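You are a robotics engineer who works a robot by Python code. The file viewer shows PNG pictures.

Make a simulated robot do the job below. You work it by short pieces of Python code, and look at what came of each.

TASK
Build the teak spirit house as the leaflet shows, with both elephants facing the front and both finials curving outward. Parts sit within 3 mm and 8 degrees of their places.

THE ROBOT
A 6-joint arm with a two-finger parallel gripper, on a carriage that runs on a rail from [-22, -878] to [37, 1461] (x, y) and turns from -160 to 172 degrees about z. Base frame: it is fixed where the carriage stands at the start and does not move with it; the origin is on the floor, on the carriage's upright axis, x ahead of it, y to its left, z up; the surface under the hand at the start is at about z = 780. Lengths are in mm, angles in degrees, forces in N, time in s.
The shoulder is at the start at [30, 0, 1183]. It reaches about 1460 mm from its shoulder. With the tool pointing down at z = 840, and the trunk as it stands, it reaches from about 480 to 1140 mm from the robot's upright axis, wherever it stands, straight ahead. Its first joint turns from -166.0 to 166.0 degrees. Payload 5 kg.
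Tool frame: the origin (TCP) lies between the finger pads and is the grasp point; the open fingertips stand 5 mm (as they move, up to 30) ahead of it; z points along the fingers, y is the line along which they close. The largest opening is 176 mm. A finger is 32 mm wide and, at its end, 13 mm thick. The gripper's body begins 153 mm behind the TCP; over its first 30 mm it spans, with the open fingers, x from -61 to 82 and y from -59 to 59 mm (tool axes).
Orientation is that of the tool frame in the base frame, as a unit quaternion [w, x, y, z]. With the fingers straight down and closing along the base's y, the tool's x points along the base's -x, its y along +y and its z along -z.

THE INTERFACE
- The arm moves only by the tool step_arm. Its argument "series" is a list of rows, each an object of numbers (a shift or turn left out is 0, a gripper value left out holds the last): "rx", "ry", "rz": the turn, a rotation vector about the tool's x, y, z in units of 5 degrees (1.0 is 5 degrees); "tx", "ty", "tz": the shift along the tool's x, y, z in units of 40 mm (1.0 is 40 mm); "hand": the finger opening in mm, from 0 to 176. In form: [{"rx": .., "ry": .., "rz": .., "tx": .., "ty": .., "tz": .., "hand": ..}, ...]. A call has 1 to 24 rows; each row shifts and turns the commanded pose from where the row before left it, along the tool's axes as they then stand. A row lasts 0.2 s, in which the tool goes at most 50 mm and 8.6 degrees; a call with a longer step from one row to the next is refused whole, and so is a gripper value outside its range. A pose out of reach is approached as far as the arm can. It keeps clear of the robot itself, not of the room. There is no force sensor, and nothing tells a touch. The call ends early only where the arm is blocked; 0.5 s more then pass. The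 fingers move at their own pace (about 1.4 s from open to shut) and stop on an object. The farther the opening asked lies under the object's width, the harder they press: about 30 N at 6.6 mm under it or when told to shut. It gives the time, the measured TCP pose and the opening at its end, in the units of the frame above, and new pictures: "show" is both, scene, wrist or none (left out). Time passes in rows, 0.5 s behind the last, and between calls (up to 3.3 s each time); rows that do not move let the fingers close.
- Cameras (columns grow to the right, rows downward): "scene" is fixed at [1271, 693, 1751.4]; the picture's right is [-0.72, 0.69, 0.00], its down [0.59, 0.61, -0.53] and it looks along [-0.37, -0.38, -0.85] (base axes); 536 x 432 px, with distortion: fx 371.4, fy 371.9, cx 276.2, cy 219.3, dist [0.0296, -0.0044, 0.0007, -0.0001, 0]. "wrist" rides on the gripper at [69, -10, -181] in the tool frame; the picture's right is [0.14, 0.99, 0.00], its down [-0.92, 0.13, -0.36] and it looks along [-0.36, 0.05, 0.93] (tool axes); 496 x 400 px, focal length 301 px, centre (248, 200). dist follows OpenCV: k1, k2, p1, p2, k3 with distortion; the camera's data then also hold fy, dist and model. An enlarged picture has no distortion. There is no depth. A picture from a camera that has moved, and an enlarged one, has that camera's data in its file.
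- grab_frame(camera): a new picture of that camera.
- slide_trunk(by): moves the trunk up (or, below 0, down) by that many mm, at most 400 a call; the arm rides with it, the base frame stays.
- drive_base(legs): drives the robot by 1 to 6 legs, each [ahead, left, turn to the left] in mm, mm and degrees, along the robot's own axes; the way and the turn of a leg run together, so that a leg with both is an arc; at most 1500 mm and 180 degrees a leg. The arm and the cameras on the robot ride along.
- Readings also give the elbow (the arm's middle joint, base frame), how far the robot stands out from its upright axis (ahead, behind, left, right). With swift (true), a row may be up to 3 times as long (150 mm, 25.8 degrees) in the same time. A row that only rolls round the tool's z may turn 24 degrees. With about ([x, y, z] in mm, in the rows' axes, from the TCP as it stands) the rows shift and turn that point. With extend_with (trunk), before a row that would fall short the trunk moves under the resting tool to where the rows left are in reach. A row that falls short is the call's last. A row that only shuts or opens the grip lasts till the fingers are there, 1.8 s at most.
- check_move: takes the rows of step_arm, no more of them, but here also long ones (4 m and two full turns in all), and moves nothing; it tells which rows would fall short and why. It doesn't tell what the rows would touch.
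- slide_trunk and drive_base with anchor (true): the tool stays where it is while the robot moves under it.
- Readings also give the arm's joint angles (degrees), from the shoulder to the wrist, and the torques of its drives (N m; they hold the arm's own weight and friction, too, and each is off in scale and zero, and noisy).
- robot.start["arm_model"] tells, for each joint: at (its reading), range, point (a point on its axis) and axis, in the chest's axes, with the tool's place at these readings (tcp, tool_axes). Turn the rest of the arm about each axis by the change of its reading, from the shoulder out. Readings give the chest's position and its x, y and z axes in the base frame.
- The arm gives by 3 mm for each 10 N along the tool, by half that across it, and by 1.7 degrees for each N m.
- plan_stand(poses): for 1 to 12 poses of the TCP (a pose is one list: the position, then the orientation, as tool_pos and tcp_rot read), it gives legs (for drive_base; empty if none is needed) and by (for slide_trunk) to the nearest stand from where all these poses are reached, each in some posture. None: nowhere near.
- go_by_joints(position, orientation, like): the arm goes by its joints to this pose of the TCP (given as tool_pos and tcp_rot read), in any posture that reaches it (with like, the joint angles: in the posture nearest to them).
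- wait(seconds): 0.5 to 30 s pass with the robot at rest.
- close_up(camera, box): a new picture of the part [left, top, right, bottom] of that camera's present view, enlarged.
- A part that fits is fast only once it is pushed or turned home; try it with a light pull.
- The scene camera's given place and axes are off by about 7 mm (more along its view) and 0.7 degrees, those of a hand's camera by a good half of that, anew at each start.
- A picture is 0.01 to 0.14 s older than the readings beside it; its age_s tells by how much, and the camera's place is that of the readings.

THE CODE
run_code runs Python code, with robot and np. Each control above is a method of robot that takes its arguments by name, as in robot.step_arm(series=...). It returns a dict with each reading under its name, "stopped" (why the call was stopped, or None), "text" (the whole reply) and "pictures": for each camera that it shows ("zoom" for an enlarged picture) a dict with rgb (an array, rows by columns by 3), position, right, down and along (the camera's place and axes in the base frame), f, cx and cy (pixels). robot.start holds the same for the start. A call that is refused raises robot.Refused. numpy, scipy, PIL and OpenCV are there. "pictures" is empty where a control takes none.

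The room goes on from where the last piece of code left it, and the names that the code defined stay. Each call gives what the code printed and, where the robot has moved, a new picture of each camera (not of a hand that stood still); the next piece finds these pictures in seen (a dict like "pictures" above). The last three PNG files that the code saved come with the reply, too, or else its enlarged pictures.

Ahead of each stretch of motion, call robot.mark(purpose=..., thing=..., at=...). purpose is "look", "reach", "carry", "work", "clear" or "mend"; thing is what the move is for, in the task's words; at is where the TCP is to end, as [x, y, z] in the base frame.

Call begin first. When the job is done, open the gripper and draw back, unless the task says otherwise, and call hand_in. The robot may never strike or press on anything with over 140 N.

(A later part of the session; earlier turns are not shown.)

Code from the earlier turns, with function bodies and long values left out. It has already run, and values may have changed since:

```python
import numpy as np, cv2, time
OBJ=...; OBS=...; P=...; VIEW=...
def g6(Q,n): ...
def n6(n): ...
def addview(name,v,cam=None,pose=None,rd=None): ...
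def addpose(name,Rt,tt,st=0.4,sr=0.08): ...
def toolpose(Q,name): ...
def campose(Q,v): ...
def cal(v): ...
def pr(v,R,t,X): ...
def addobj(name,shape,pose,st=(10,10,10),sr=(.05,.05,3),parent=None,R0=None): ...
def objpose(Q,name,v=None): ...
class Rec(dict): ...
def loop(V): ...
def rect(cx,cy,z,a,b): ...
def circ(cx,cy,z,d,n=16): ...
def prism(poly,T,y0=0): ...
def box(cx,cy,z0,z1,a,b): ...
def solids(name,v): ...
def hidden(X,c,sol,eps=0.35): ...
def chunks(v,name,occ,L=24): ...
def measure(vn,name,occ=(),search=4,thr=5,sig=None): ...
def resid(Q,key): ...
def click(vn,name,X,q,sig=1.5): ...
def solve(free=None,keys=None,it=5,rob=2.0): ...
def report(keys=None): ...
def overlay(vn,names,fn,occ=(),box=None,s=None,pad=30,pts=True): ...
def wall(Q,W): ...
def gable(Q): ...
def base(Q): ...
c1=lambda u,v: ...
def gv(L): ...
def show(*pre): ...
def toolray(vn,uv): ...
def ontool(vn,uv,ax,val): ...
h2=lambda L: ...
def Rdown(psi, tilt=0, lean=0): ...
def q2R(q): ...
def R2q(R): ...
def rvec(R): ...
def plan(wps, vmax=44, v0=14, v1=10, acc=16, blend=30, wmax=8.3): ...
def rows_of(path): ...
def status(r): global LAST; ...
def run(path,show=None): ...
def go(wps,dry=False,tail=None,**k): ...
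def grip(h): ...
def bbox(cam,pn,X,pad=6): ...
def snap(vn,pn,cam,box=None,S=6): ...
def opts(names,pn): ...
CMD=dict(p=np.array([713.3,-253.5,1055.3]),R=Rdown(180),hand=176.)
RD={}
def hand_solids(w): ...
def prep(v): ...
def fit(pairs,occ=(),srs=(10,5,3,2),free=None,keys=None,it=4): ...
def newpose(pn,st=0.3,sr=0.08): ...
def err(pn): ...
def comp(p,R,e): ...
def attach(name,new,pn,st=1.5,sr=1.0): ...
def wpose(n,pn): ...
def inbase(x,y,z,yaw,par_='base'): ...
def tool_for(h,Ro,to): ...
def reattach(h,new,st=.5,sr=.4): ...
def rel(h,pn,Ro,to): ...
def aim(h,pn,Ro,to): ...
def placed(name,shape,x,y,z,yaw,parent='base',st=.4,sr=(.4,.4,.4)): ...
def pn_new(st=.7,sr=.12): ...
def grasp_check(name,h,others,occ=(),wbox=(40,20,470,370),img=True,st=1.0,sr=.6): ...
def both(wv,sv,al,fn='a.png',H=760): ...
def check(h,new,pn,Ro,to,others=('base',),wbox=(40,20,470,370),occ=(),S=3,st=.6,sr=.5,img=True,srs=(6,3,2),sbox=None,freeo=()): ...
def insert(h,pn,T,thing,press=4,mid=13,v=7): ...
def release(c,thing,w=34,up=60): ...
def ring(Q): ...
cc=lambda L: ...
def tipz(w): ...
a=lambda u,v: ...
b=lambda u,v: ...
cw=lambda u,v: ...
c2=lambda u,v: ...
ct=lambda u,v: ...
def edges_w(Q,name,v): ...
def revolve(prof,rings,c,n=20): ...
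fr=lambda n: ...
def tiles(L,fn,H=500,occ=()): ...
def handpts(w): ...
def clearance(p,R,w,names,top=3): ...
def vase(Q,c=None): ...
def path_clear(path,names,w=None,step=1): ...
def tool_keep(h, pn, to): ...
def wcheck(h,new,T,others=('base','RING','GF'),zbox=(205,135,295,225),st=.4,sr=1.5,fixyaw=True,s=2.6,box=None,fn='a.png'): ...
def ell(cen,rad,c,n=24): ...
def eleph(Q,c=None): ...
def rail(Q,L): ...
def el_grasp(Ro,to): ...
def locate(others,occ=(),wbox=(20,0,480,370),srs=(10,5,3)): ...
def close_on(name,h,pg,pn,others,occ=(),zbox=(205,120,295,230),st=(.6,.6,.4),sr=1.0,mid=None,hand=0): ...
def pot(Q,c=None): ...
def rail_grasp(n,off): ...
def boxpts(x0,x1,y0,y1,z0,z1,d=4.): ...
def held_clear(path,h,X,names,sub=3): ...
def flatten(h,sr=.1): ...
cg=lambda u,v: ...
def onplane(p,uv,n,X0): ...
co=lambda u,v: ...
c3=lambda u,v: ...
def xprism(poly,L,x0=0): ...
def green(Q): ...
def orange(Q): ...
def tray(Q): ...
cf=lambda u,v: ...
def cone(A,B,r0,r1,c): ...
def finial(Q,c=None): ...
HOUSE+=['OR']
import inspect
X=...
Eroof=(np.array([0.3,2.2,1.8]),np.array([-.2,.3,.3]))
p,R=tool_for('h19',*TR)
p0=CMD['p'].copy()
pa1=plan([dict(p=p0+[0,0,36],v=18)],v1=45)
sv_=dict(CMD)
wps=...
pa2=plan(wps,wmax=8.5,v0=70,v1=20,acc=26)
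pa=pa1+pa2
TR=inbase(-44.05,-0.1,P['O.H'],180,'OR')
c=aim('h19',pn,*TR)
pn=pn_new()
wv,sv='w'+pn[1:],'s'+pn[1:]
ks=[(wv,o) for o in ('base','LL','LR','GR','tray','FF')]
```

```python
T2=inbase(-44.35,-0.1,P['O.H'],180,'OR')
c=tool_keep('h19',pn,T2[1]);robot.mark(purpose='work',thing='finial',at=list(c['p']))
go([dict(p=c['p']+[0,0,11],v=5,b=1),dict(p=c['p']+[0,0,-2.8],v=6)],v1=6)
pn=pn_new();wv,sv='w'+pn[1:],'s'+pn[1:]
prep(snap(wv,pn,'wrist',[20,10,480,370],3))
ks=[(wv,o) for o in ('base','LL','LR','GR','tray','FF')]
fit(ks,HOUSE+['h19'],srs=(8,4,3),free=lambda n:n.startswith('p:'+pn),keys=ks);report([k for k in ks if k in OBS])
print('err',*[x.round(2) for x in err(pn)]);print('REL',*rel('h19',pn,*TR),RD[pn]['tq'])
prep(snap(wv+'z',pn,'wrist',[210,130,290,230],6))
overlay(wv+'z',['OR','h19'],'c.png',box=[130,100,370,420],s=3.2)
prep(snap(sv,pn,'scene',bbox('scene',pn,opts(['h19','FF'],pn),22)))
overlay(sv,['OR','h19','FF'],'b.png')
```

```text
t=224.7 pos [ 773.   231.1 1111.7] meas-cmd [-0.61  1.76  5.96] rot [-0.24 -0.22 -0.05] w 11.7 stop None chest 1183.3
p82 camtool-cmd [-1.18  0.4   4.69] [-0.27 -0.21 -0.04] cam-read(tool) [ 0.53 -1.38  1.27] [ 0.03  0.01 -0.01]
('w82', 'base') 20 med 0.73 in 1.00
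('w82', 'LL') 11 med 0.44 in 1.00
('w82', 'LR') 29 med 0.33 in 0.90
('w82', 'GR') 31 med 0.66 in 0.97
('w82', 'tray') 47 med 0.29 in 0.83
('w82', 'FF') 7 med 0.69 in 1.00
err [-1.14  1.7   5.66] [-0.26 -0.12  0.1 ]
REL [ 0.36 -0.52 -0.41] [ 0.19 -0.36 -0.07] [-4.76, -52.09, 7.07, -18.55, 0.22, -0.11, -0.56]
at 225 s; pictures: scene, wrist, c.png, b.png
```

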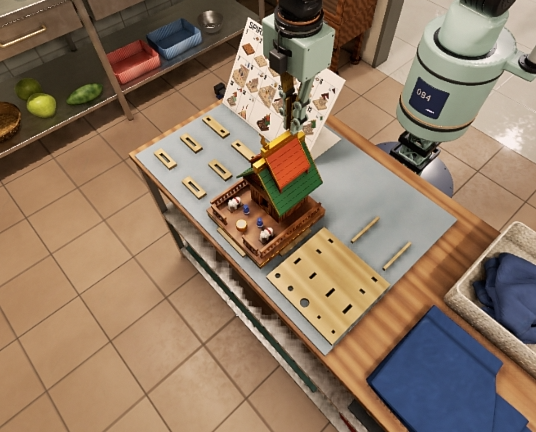

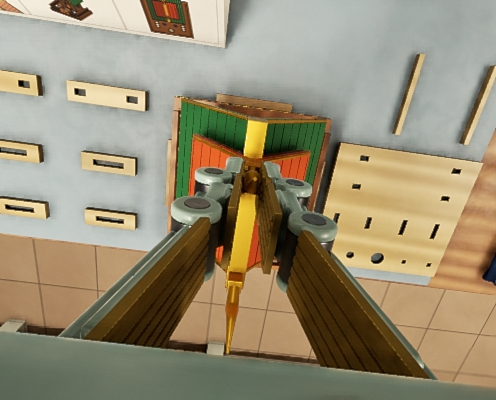

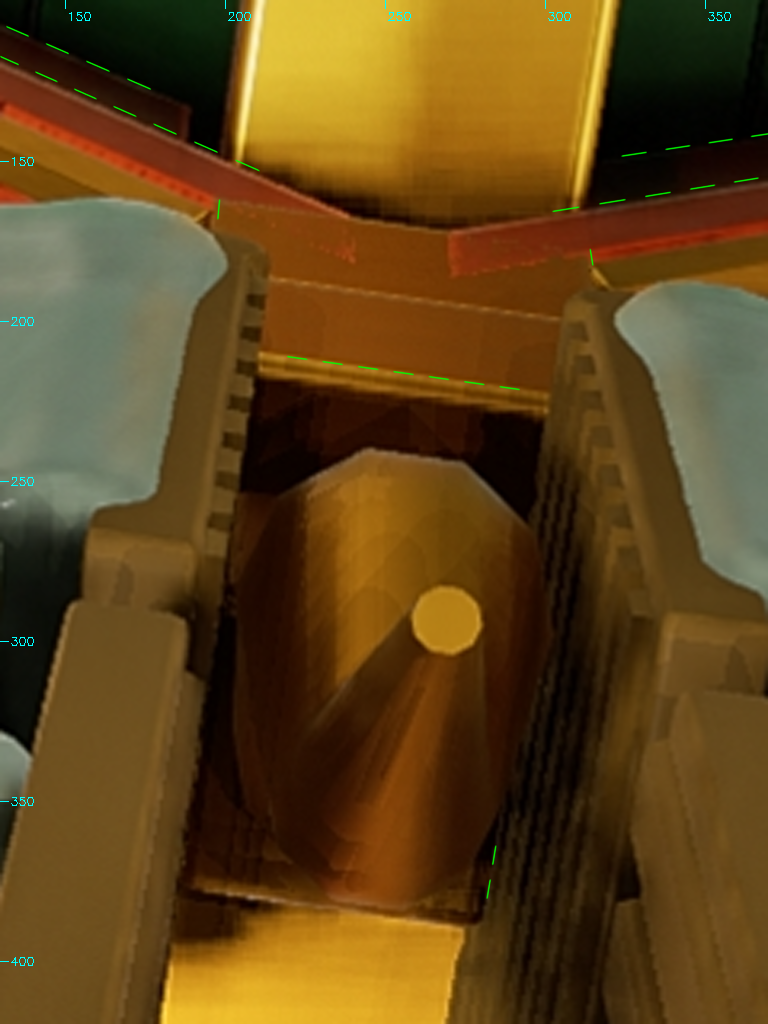

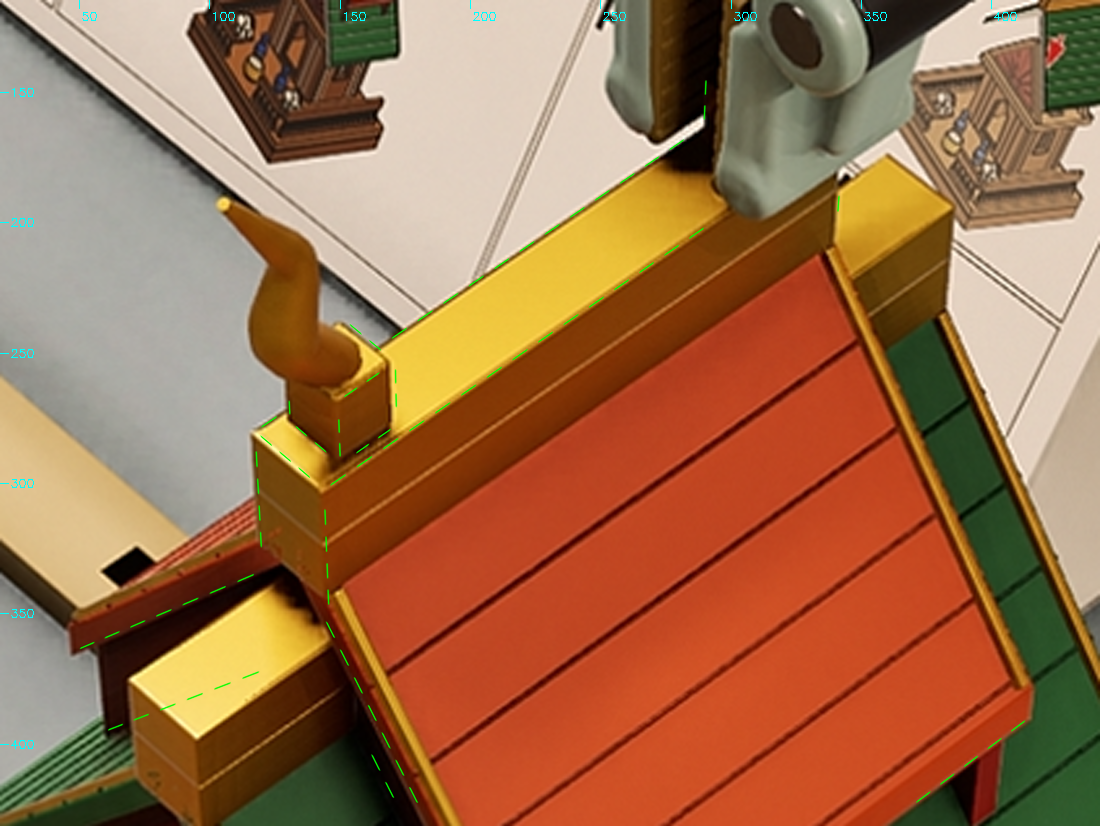

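```python
placed('FR','fin',-43.85,0,P['O.H'],180,parent='OR');HOUSE.append('FR')
p0=CMD['p'].copy();R0=CMD['R'].copy();pe=np.array([725,300,1275.])
robot.mark(purpose='clear',thing='finial',at=list(pe))
pa=[(p0+[0,0,2.2],R0,26)]
sv_=dict(CMD);CMD.update(p=pa[0][0],hand=26)
pa+=plan([dict(p=p0+[0,0,112],v=28,b=26),dict(p=pe,hand=140,v=32)]);CMD.update(sv_)
for p_,R_,h_ in pa: print(np.round(p_,1),h_)
print(path_clear(pa,['FR']),path_clear(pa,['FF']))
t=robot.check_move(series=rows_of(pa))['text'];print(t);assert 'every row' in t
run(pa+[(pa[-1][0],R0,140)])
```

```text
[ 773.6  229.3 1107.9] 26
[ 773.6  229.3 1121.8] 26
[ 773.6  229.3 1147.6] 26
[ 773.6  229.3 1174.5] 26
[ 773.2  230.  1201.4] 26
[ 765.8  240.7 1225.9] 140
[ 751.6  261.4 1243.7] 140
[ 738.1  281.  1259.6] 140
[ 729.1  294.1 1270.2] 140
[ 725.  300. 1275.] 140
[((4.5, 'tip+', 'FR'), 1), ((4.6, 'distal+', 'FR'), 0), ((6.3, 'tip+', 'FR'), 2)] [((49.6, 'distal+', 'FF'), 0), ((49.7, 'tip+', 'FF'), 2), ((50.1, 'distal+', 'FF'), 1)]
every row is in reach
t=227.4 pos [ 723.   302.9 1276.9] meas-cmd [-2.   2.9  1.9] rot [-0.24 -0.11 -0.05] w 139.7 stop None chest 1183.2
at 227 s; pictures: scene, wrist
```

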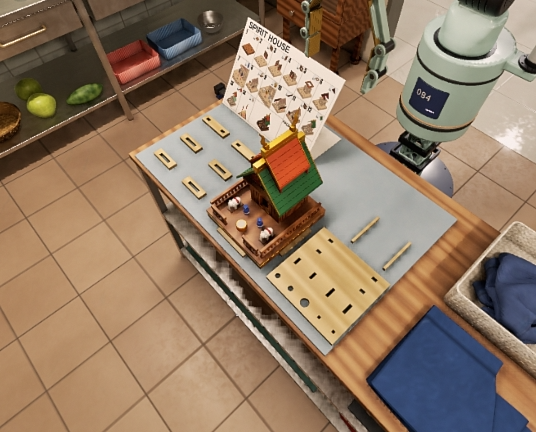

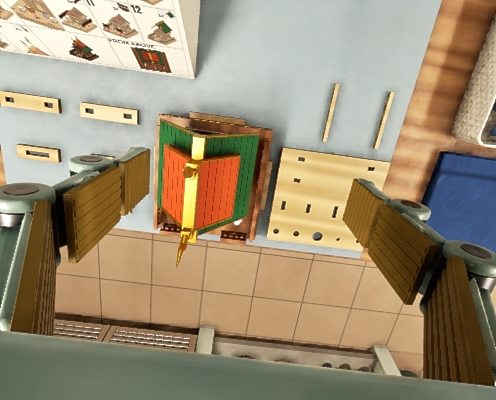

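```python
pn=pn_new();wv,sv='w'+pn[1:],'s'+pn[1:]
prep(snap(wv,pn,'wrist',[140,90,400,290],5))
prep(snap(sv,pn,'scene',[200,95,335,275],6));VIEW[sv]['extra']=[]
ks=[(wv,o) for o in ('base','tray')]
fit(ks,HOUSE,srs=(10,5,3),free=lambda n:n.startswith('p:'+pn),keys=ks)
before={n:g6(P,'o:'+n).copy() for n in HOUSE}
mov=[n for n in HOUSE if n!='base']
ks+=[(v,o) for v in(wv,sv) for o in mov]+[(sv,'base')]
fit(ks,HOUSE,srs=(5,3,2),free=lambda n:n.startswith(('p:'+pn,)+tuple('o:'+o+'.' for o in ('GR','OR','FF','FR'))),keys=ks)
report([k for k in ks if k in OBS]);show('o:GR','o:OR','o:FF','o:FR')
overlay(sv,HOUSE,'a.png')
from PIL import Image
z=robot.close_up(camera='scene',box=[200,95,335,275])['pictures']['zoom']['rgb'];Image.fromarray(z).resize((z.shape[1]*2,z.shape[0]*2),Image.LANCZOS).save('b.png')
z=robot.close_up(camera='scene',box=[215,15,350,150])['pictures']['zoom']['rgb'];Image.fromarray(z).resize((z.shape[1]*2,z.shape[0]*2),Image.LANCZOS).save('c.png')
```

```text
p83 camtool-cmd [-1.5   1.96  2.12] [-0.32 -0.14 -0.07] cam-read(tool) [-0.53 -0.93 -0.22] [ 0.08 -0.03  0.02]
('w83', 'base') 59 med 0.21 in 1.00
('w83', 'tray') 94 med 0.32 in 1.00
('w83', 'BW') 7 med 0.68 in 1.00
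('w83', 'RING') 16 med 0.15 in 1.00
('w83', 'EL') 6 med 0.60 in 1.00
('w83', 'LR') 39 med 0.13 in 1.00
('w83', 'LL') 112 med 0.69 in 0.92
('w83', 'QR') 23 med 0.42 in 1.00
('w83', 'QL') 38 med 0.91 in 0.95
('w83', 'GR') 40 med 0.47 in 0.97
('w83', 'OR') 69 med 0.27 in 1.00
('w83', 'FF') 13 med 0.28 in 1.00
('w83', 'FR') 8 med 0.32 in 1.00
('s83', 'BW') 3 med 0.52 in 1.00
('s83', 'SL') 9 med 0.33 in 1.00
('s83', 'FW') 16 med 0.25 in 0.94
('s83', 'RING') 20 med 0.55 in 1.00
('s83', 'VR') 50 med 0.35 in 0.96
('s83', 'VL') 50 med 0.43 in 1.00
('s83', 'ER') 45 med 0.22 in 0.93
('s83', 'EL') 38 med 0.26 in 0.95
('s83', 'POT') 24 med 0.42 in 0.58
('s83', 'LR') 46 med 0.20 in 1.00
('s83', 'LL') 97 med 0.55 in 1.00
('s83', 'QR') 35 med 0.52 in 0.91
('s83', 'QL') 36 med 0.73 in 0.94
('s83', 'GR') 49 med 0.34 in 1.00
('s83', 'OR') 45 med 0.38 in 1.00
('s83', 'FF') 6 med 0.20 in 1.00
('s83', 'FR') 7 med 0.42 in 1.00
('s83', 'base') 71 med 0.07 in 0.97
o:GR [ 0.15 -0.39 -6.74  0.18 -0.06 -0.15] +- [0.14 0.14 0.18 0.06 0.07 0.04]
o:OR [ 0.25 -0.66 46.6  -0.17 -0.01 -0.14] +- [0.14 0.13 0.16 0.08 0.09 0.06]
o:FF [ 43.79  -0.3  122.59   0.07  -0.16  -0.05] +- [0.12 0.11 0.17 0.34 0.36 0.36]
o:FR [-43.64  -0.33 122.51  -0.22  -0.1  179.86] +- [0.12 0.11 0.19 0.34 0.37 0.37]
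at 227 s; pictures: a.png, b.png, c.png
```

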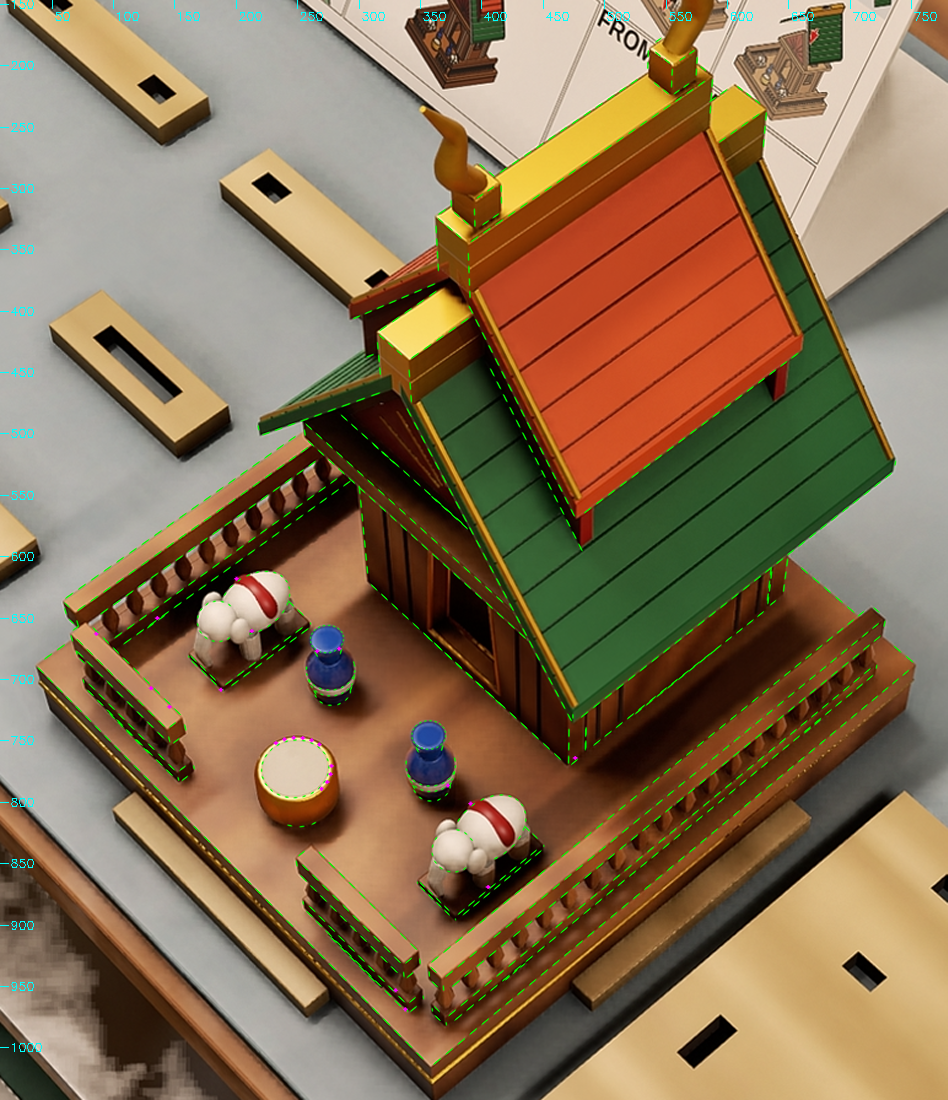

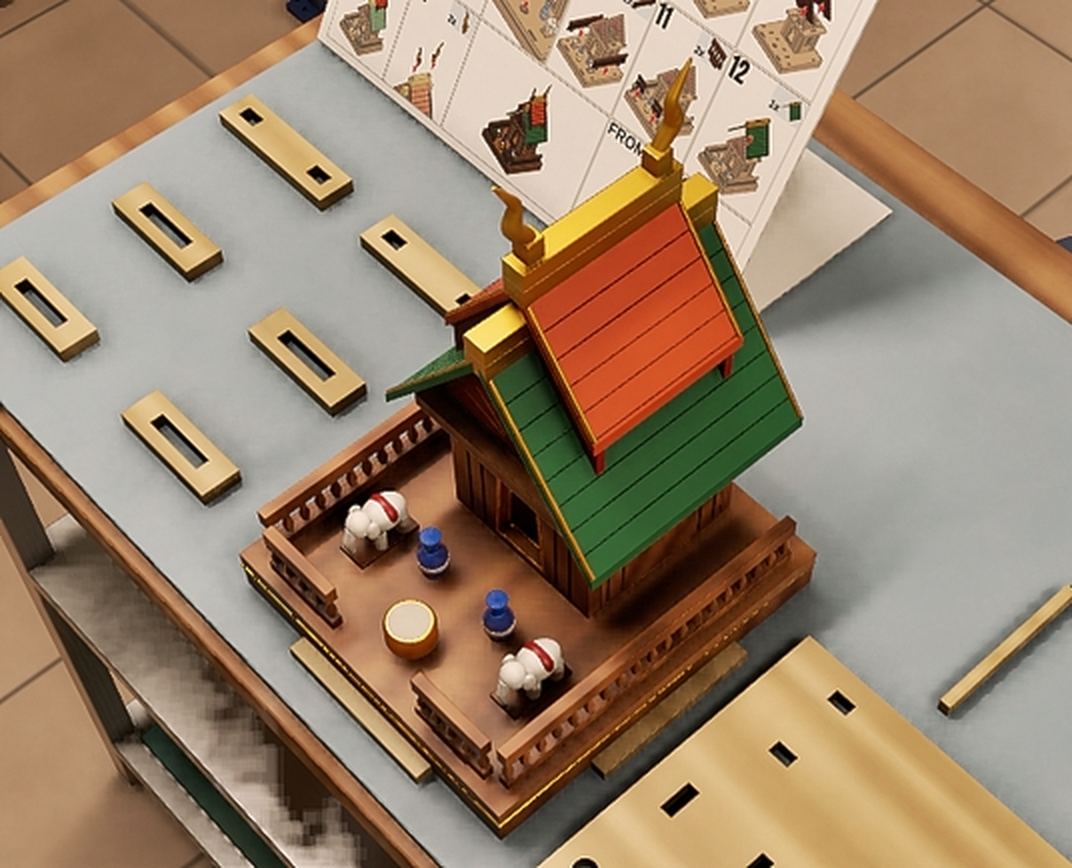

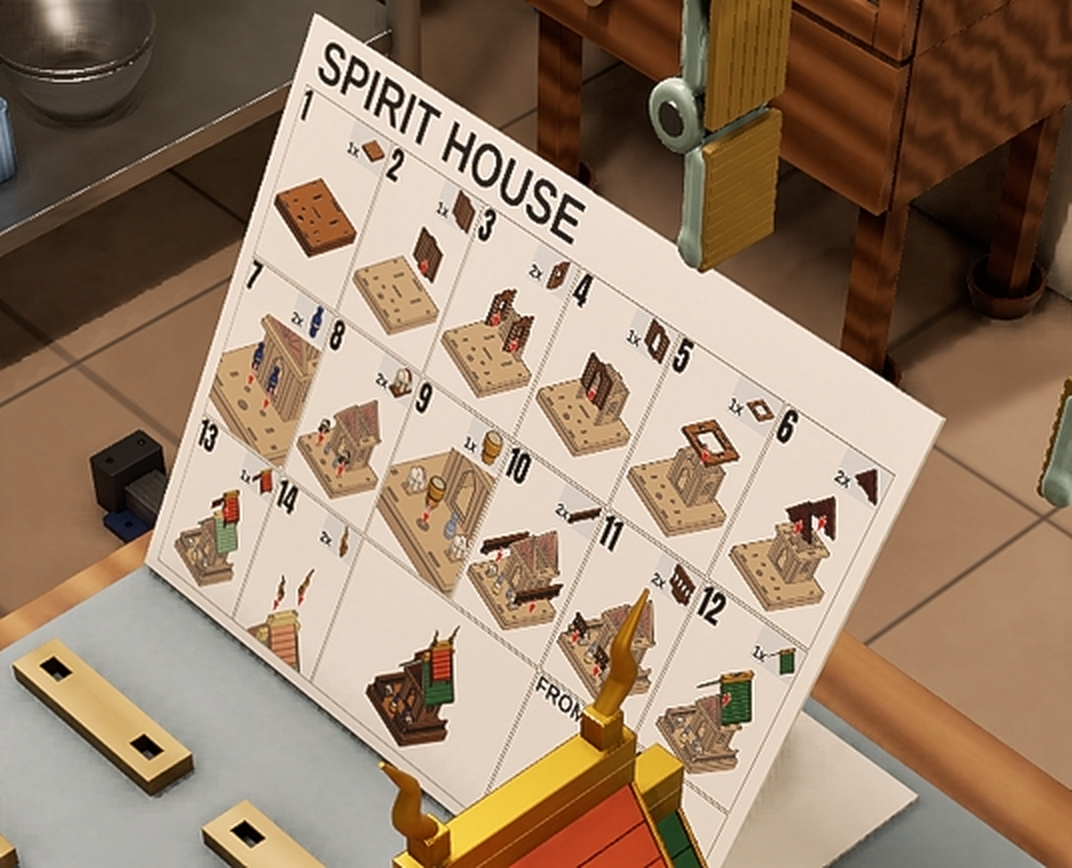

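```python
Psave=dict(P)
for n in ['POT','VR','VL','ER','EL','LR','LL','QR','QL']:
    b=g6(P,'o:'+n).copy();kk=[k for k in [(sv,n),(wv,n)] if k in OBS]
    fit(kk,HOUSE,srs=(5,3,2),free=lambda m:m.startswith('o:'+n+'.'),keys=kk)
    print(n,'was',b.round(1),'now',g6(P,'o:'+n).round(1));report(kk[:1])
print(OBJ['POT'].get('parent'))
prep(snap('sfin',pn,'scene',bbox('scene',pn,opts(['POT','VR','VL','ER','EL'],pn),4),6));VIEW['sfin']['extra']=[]
overlay('sfin',['POT','VR','VL'],'a.png')
```

```text
POT was [ 92.   -0.1 -10.7   0.1  -0.    0. ] now [92.  -0.1 -9.6 -0.2  0.2  0. ]
('s83', 'POT') 24 med 0.81 in 0.79
VR was [ 49.9 -29.9 -11.6   0.1  -0.5   0. ] now [ 49.9 -30.  -11.4  -0.1  -0.4   0. ]
('s83', 'VR') 50 med 0.38 in 0.96
VL was [ 49.9  30.  -11.4   0.3  -0.6   0. ] now [ 49.9  30.  -11.3   0.3  -0.3   0. ]
('s83', 'VL') 50 med 0.37 in 1.00
ER was [ 59.7 -69.9   0.   -0.   -0.    0.2] now [ 59.6 -69.9   0.1   0.   -0.    0.3]
('s83', 'ER') 45 med 0.22 in 0.93
EL was [60.1 70.  -0.1 -0.  -0.   0.4] now [60.2 70.   0.1 -0.2  0.   0.6]
('s83', 'EL') 38 med 0.21 in 0.95
LR was [   0. -108.    0.    0.    0.    0.] now [  -0.  -108.     0.2   -0.2    0.1   -0. ]
('s83', 'LR') 46 med 0.12 in 1.00
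LL was [  0. 108.   0.   0.   0.   0.] now [  0.4 107.9  -0.   -0.2  -0.1  -0.2]
('s83', 'LL') 98 med 0.28 in 0.99
QR was [118. -68.   0.   0.   0.  90.] now [118.2 -67.9  -0.1   0.1  -0.   90.1]
('s83', 'QR') 36 med 0.29 in 0.97
QL was [118.  68.   0.   0.   0.  90.] now [117.8  67.6  -0.   -0.3  -0.1  90.3]
('s83', 'QL') 35 med 0.29 in 0.97
base
at 227 s; pictures: a.png
```

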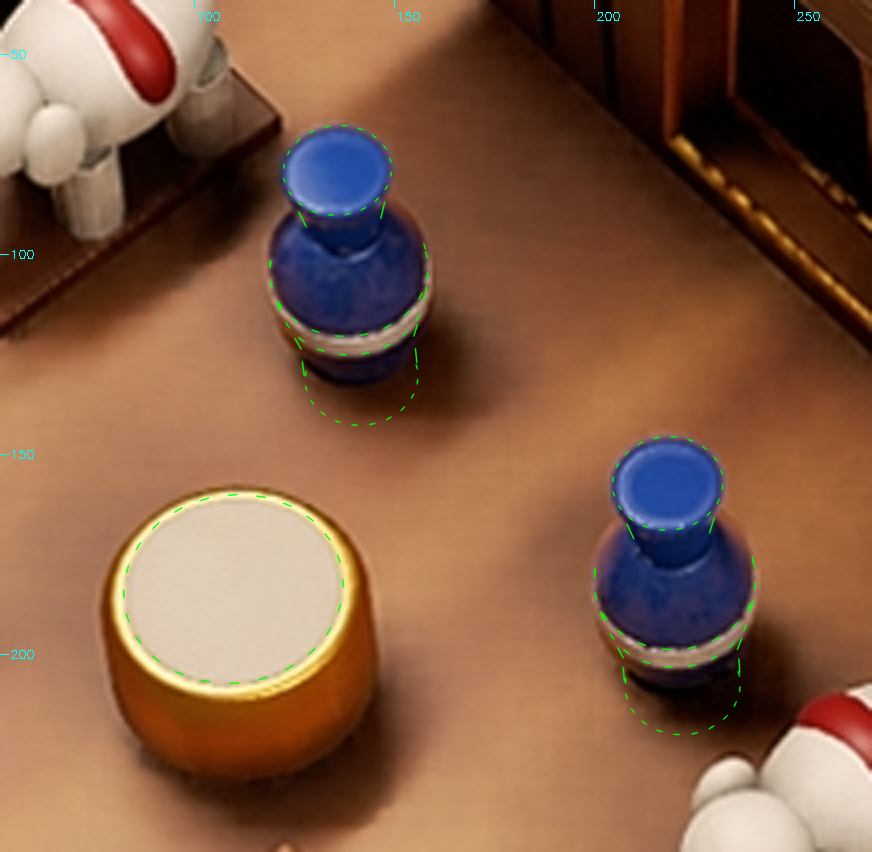

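```python
print([k for k in OBS if k[1]=='POT']);print(VIEW['sfin'].keys());print(OBJ['POT']['shape'],{k:round(float(P[k]),2) for k in P if k.lower().startswith(('pot','pt.','p.','c.'))})
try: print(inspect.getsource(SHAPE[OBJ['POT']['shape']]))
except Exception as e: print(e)
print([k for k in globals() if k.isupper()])
print([(k,OBJ[k]['shape'],g6(P,'o:'+k).round(1)) for k in OBJ if OBJ[k]['shape']==OBJ['POT']['shape']])
```

```text
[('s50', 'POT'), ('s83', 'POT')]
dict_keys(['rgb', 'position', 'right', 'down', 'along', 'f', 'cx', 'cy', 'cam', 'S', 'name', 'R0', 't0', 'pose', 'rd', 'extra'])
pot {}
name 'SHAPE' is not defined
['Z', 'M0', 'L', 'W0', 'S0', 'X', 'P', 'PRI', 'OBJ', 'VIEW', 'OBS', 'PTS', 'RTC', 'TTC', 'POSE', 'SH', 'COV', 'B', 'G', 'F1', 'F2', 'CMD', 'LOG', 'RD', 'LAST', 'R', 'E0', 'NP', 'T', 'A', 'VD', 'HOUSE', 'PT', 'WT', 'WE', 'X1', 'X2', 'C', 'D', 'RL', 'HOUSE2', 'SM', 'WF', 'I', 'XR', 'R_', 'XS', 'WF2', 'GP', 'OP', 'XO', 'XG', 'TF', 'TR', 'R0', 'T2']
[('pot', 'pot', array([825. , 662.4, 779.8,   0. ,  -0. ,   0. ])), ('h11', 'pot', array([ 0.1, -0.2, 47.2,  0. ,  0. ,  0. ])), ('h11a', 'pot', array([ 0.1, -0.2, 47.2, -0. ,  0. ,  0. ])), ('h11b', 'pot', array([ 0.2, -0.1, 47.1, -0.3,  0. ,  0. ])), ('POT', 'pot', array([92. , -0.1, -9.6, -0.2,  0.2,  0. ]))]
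at 227 s; pictures: none, as the robot has not moved
```

```python
import cv2
print({k:round(float(P[k]),2) for k in P if not k.startswith(('o:','p:')) and k[0] in 'PpIi'})
def sand(vn,R_,t_,h):
    v=VIEW[vn];Rc,tc=campose(P,v);u=pr(v,Rc,tc,(t_+R_@np.array([0,0,h]))[None])[0]
    im=v['rgb'].astype(float);x,y=int(u[0]),int(u[1]);c0=np.median(im[y-3:y+4,x-3:x+4].reshape(-1,3),0)
    n=im/ (im.sum(2,keepdims=True)+1e-6);m=((np.abs(n[...,2]-c0[2]/c0.sum())<.022)&(im.sum(2)>c0.sum()*.8)).astype(np.uint8)
    _,lab=cv2.connectedComponents(m,connectivity=4);mm=(lab==lab[y,x]).astype(np.uint8)
    cs=max(cv2.findContours(mm,cv2.RETR_EXTERNAL,cv2.CHAIN_APPROX_NONE)[0],key=len);e=cv2.fitEllipse(cs)
    zs=np.linspace(h-8,h+8,161);U=pr(v,Rc,tc,t_+np.outer(zs,R_[:,2]));d=np.linalg.norm(U-np.array(e[0]),axis=1);i=d.argmin()
    return np.round(e[0],1),np.round(e[1],1),round(zs[i],2),round(d[i],2)
Rb,tb=inbase(92,0,0,0)
for vn in('s50','s83','sfin'):
    try: print(vn,sand(vn,Rb,tb,26))
    except Exception as e: print(vn,e)
print([k for k in OBS if k[1]=='pot'])
Rp,tp=objpose(P,'pot')
for vn in [k[0] for k in OBS if k[1]=='pot' and k[0][0]=='s']:
    try: print(vn,sand(vn,Rp,tp,36))
    except Exception as e: print(vn,e)
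```

```text
{}
s50 (array([133.7, 208.3]), array([44.6, 52.4]), np.float64(23.8), np.float64(0.36))
s83 (array([247.8, 772.4]), array([44.8, 52.4]), np.float64(23.7), np.float64(0.28))
sfin (array([109.6, 184.5]), array([45.6, 52.5]), np.float64(23.6), np.float64(0.48))
[('s0', 'pot'), ('w19', 'pot'), ('w30', 'pot'), ('w29', 'pot'), ('w46', 'pot')]
s0 (array([1641.9, 1748.9]), array([51.2, 61.5]), np.float64(33.9), np.float64(0.13))
at 227 s; pictures: none, as the robot has not moved
```

Request:
hand_in()

```text
Handed in.
```

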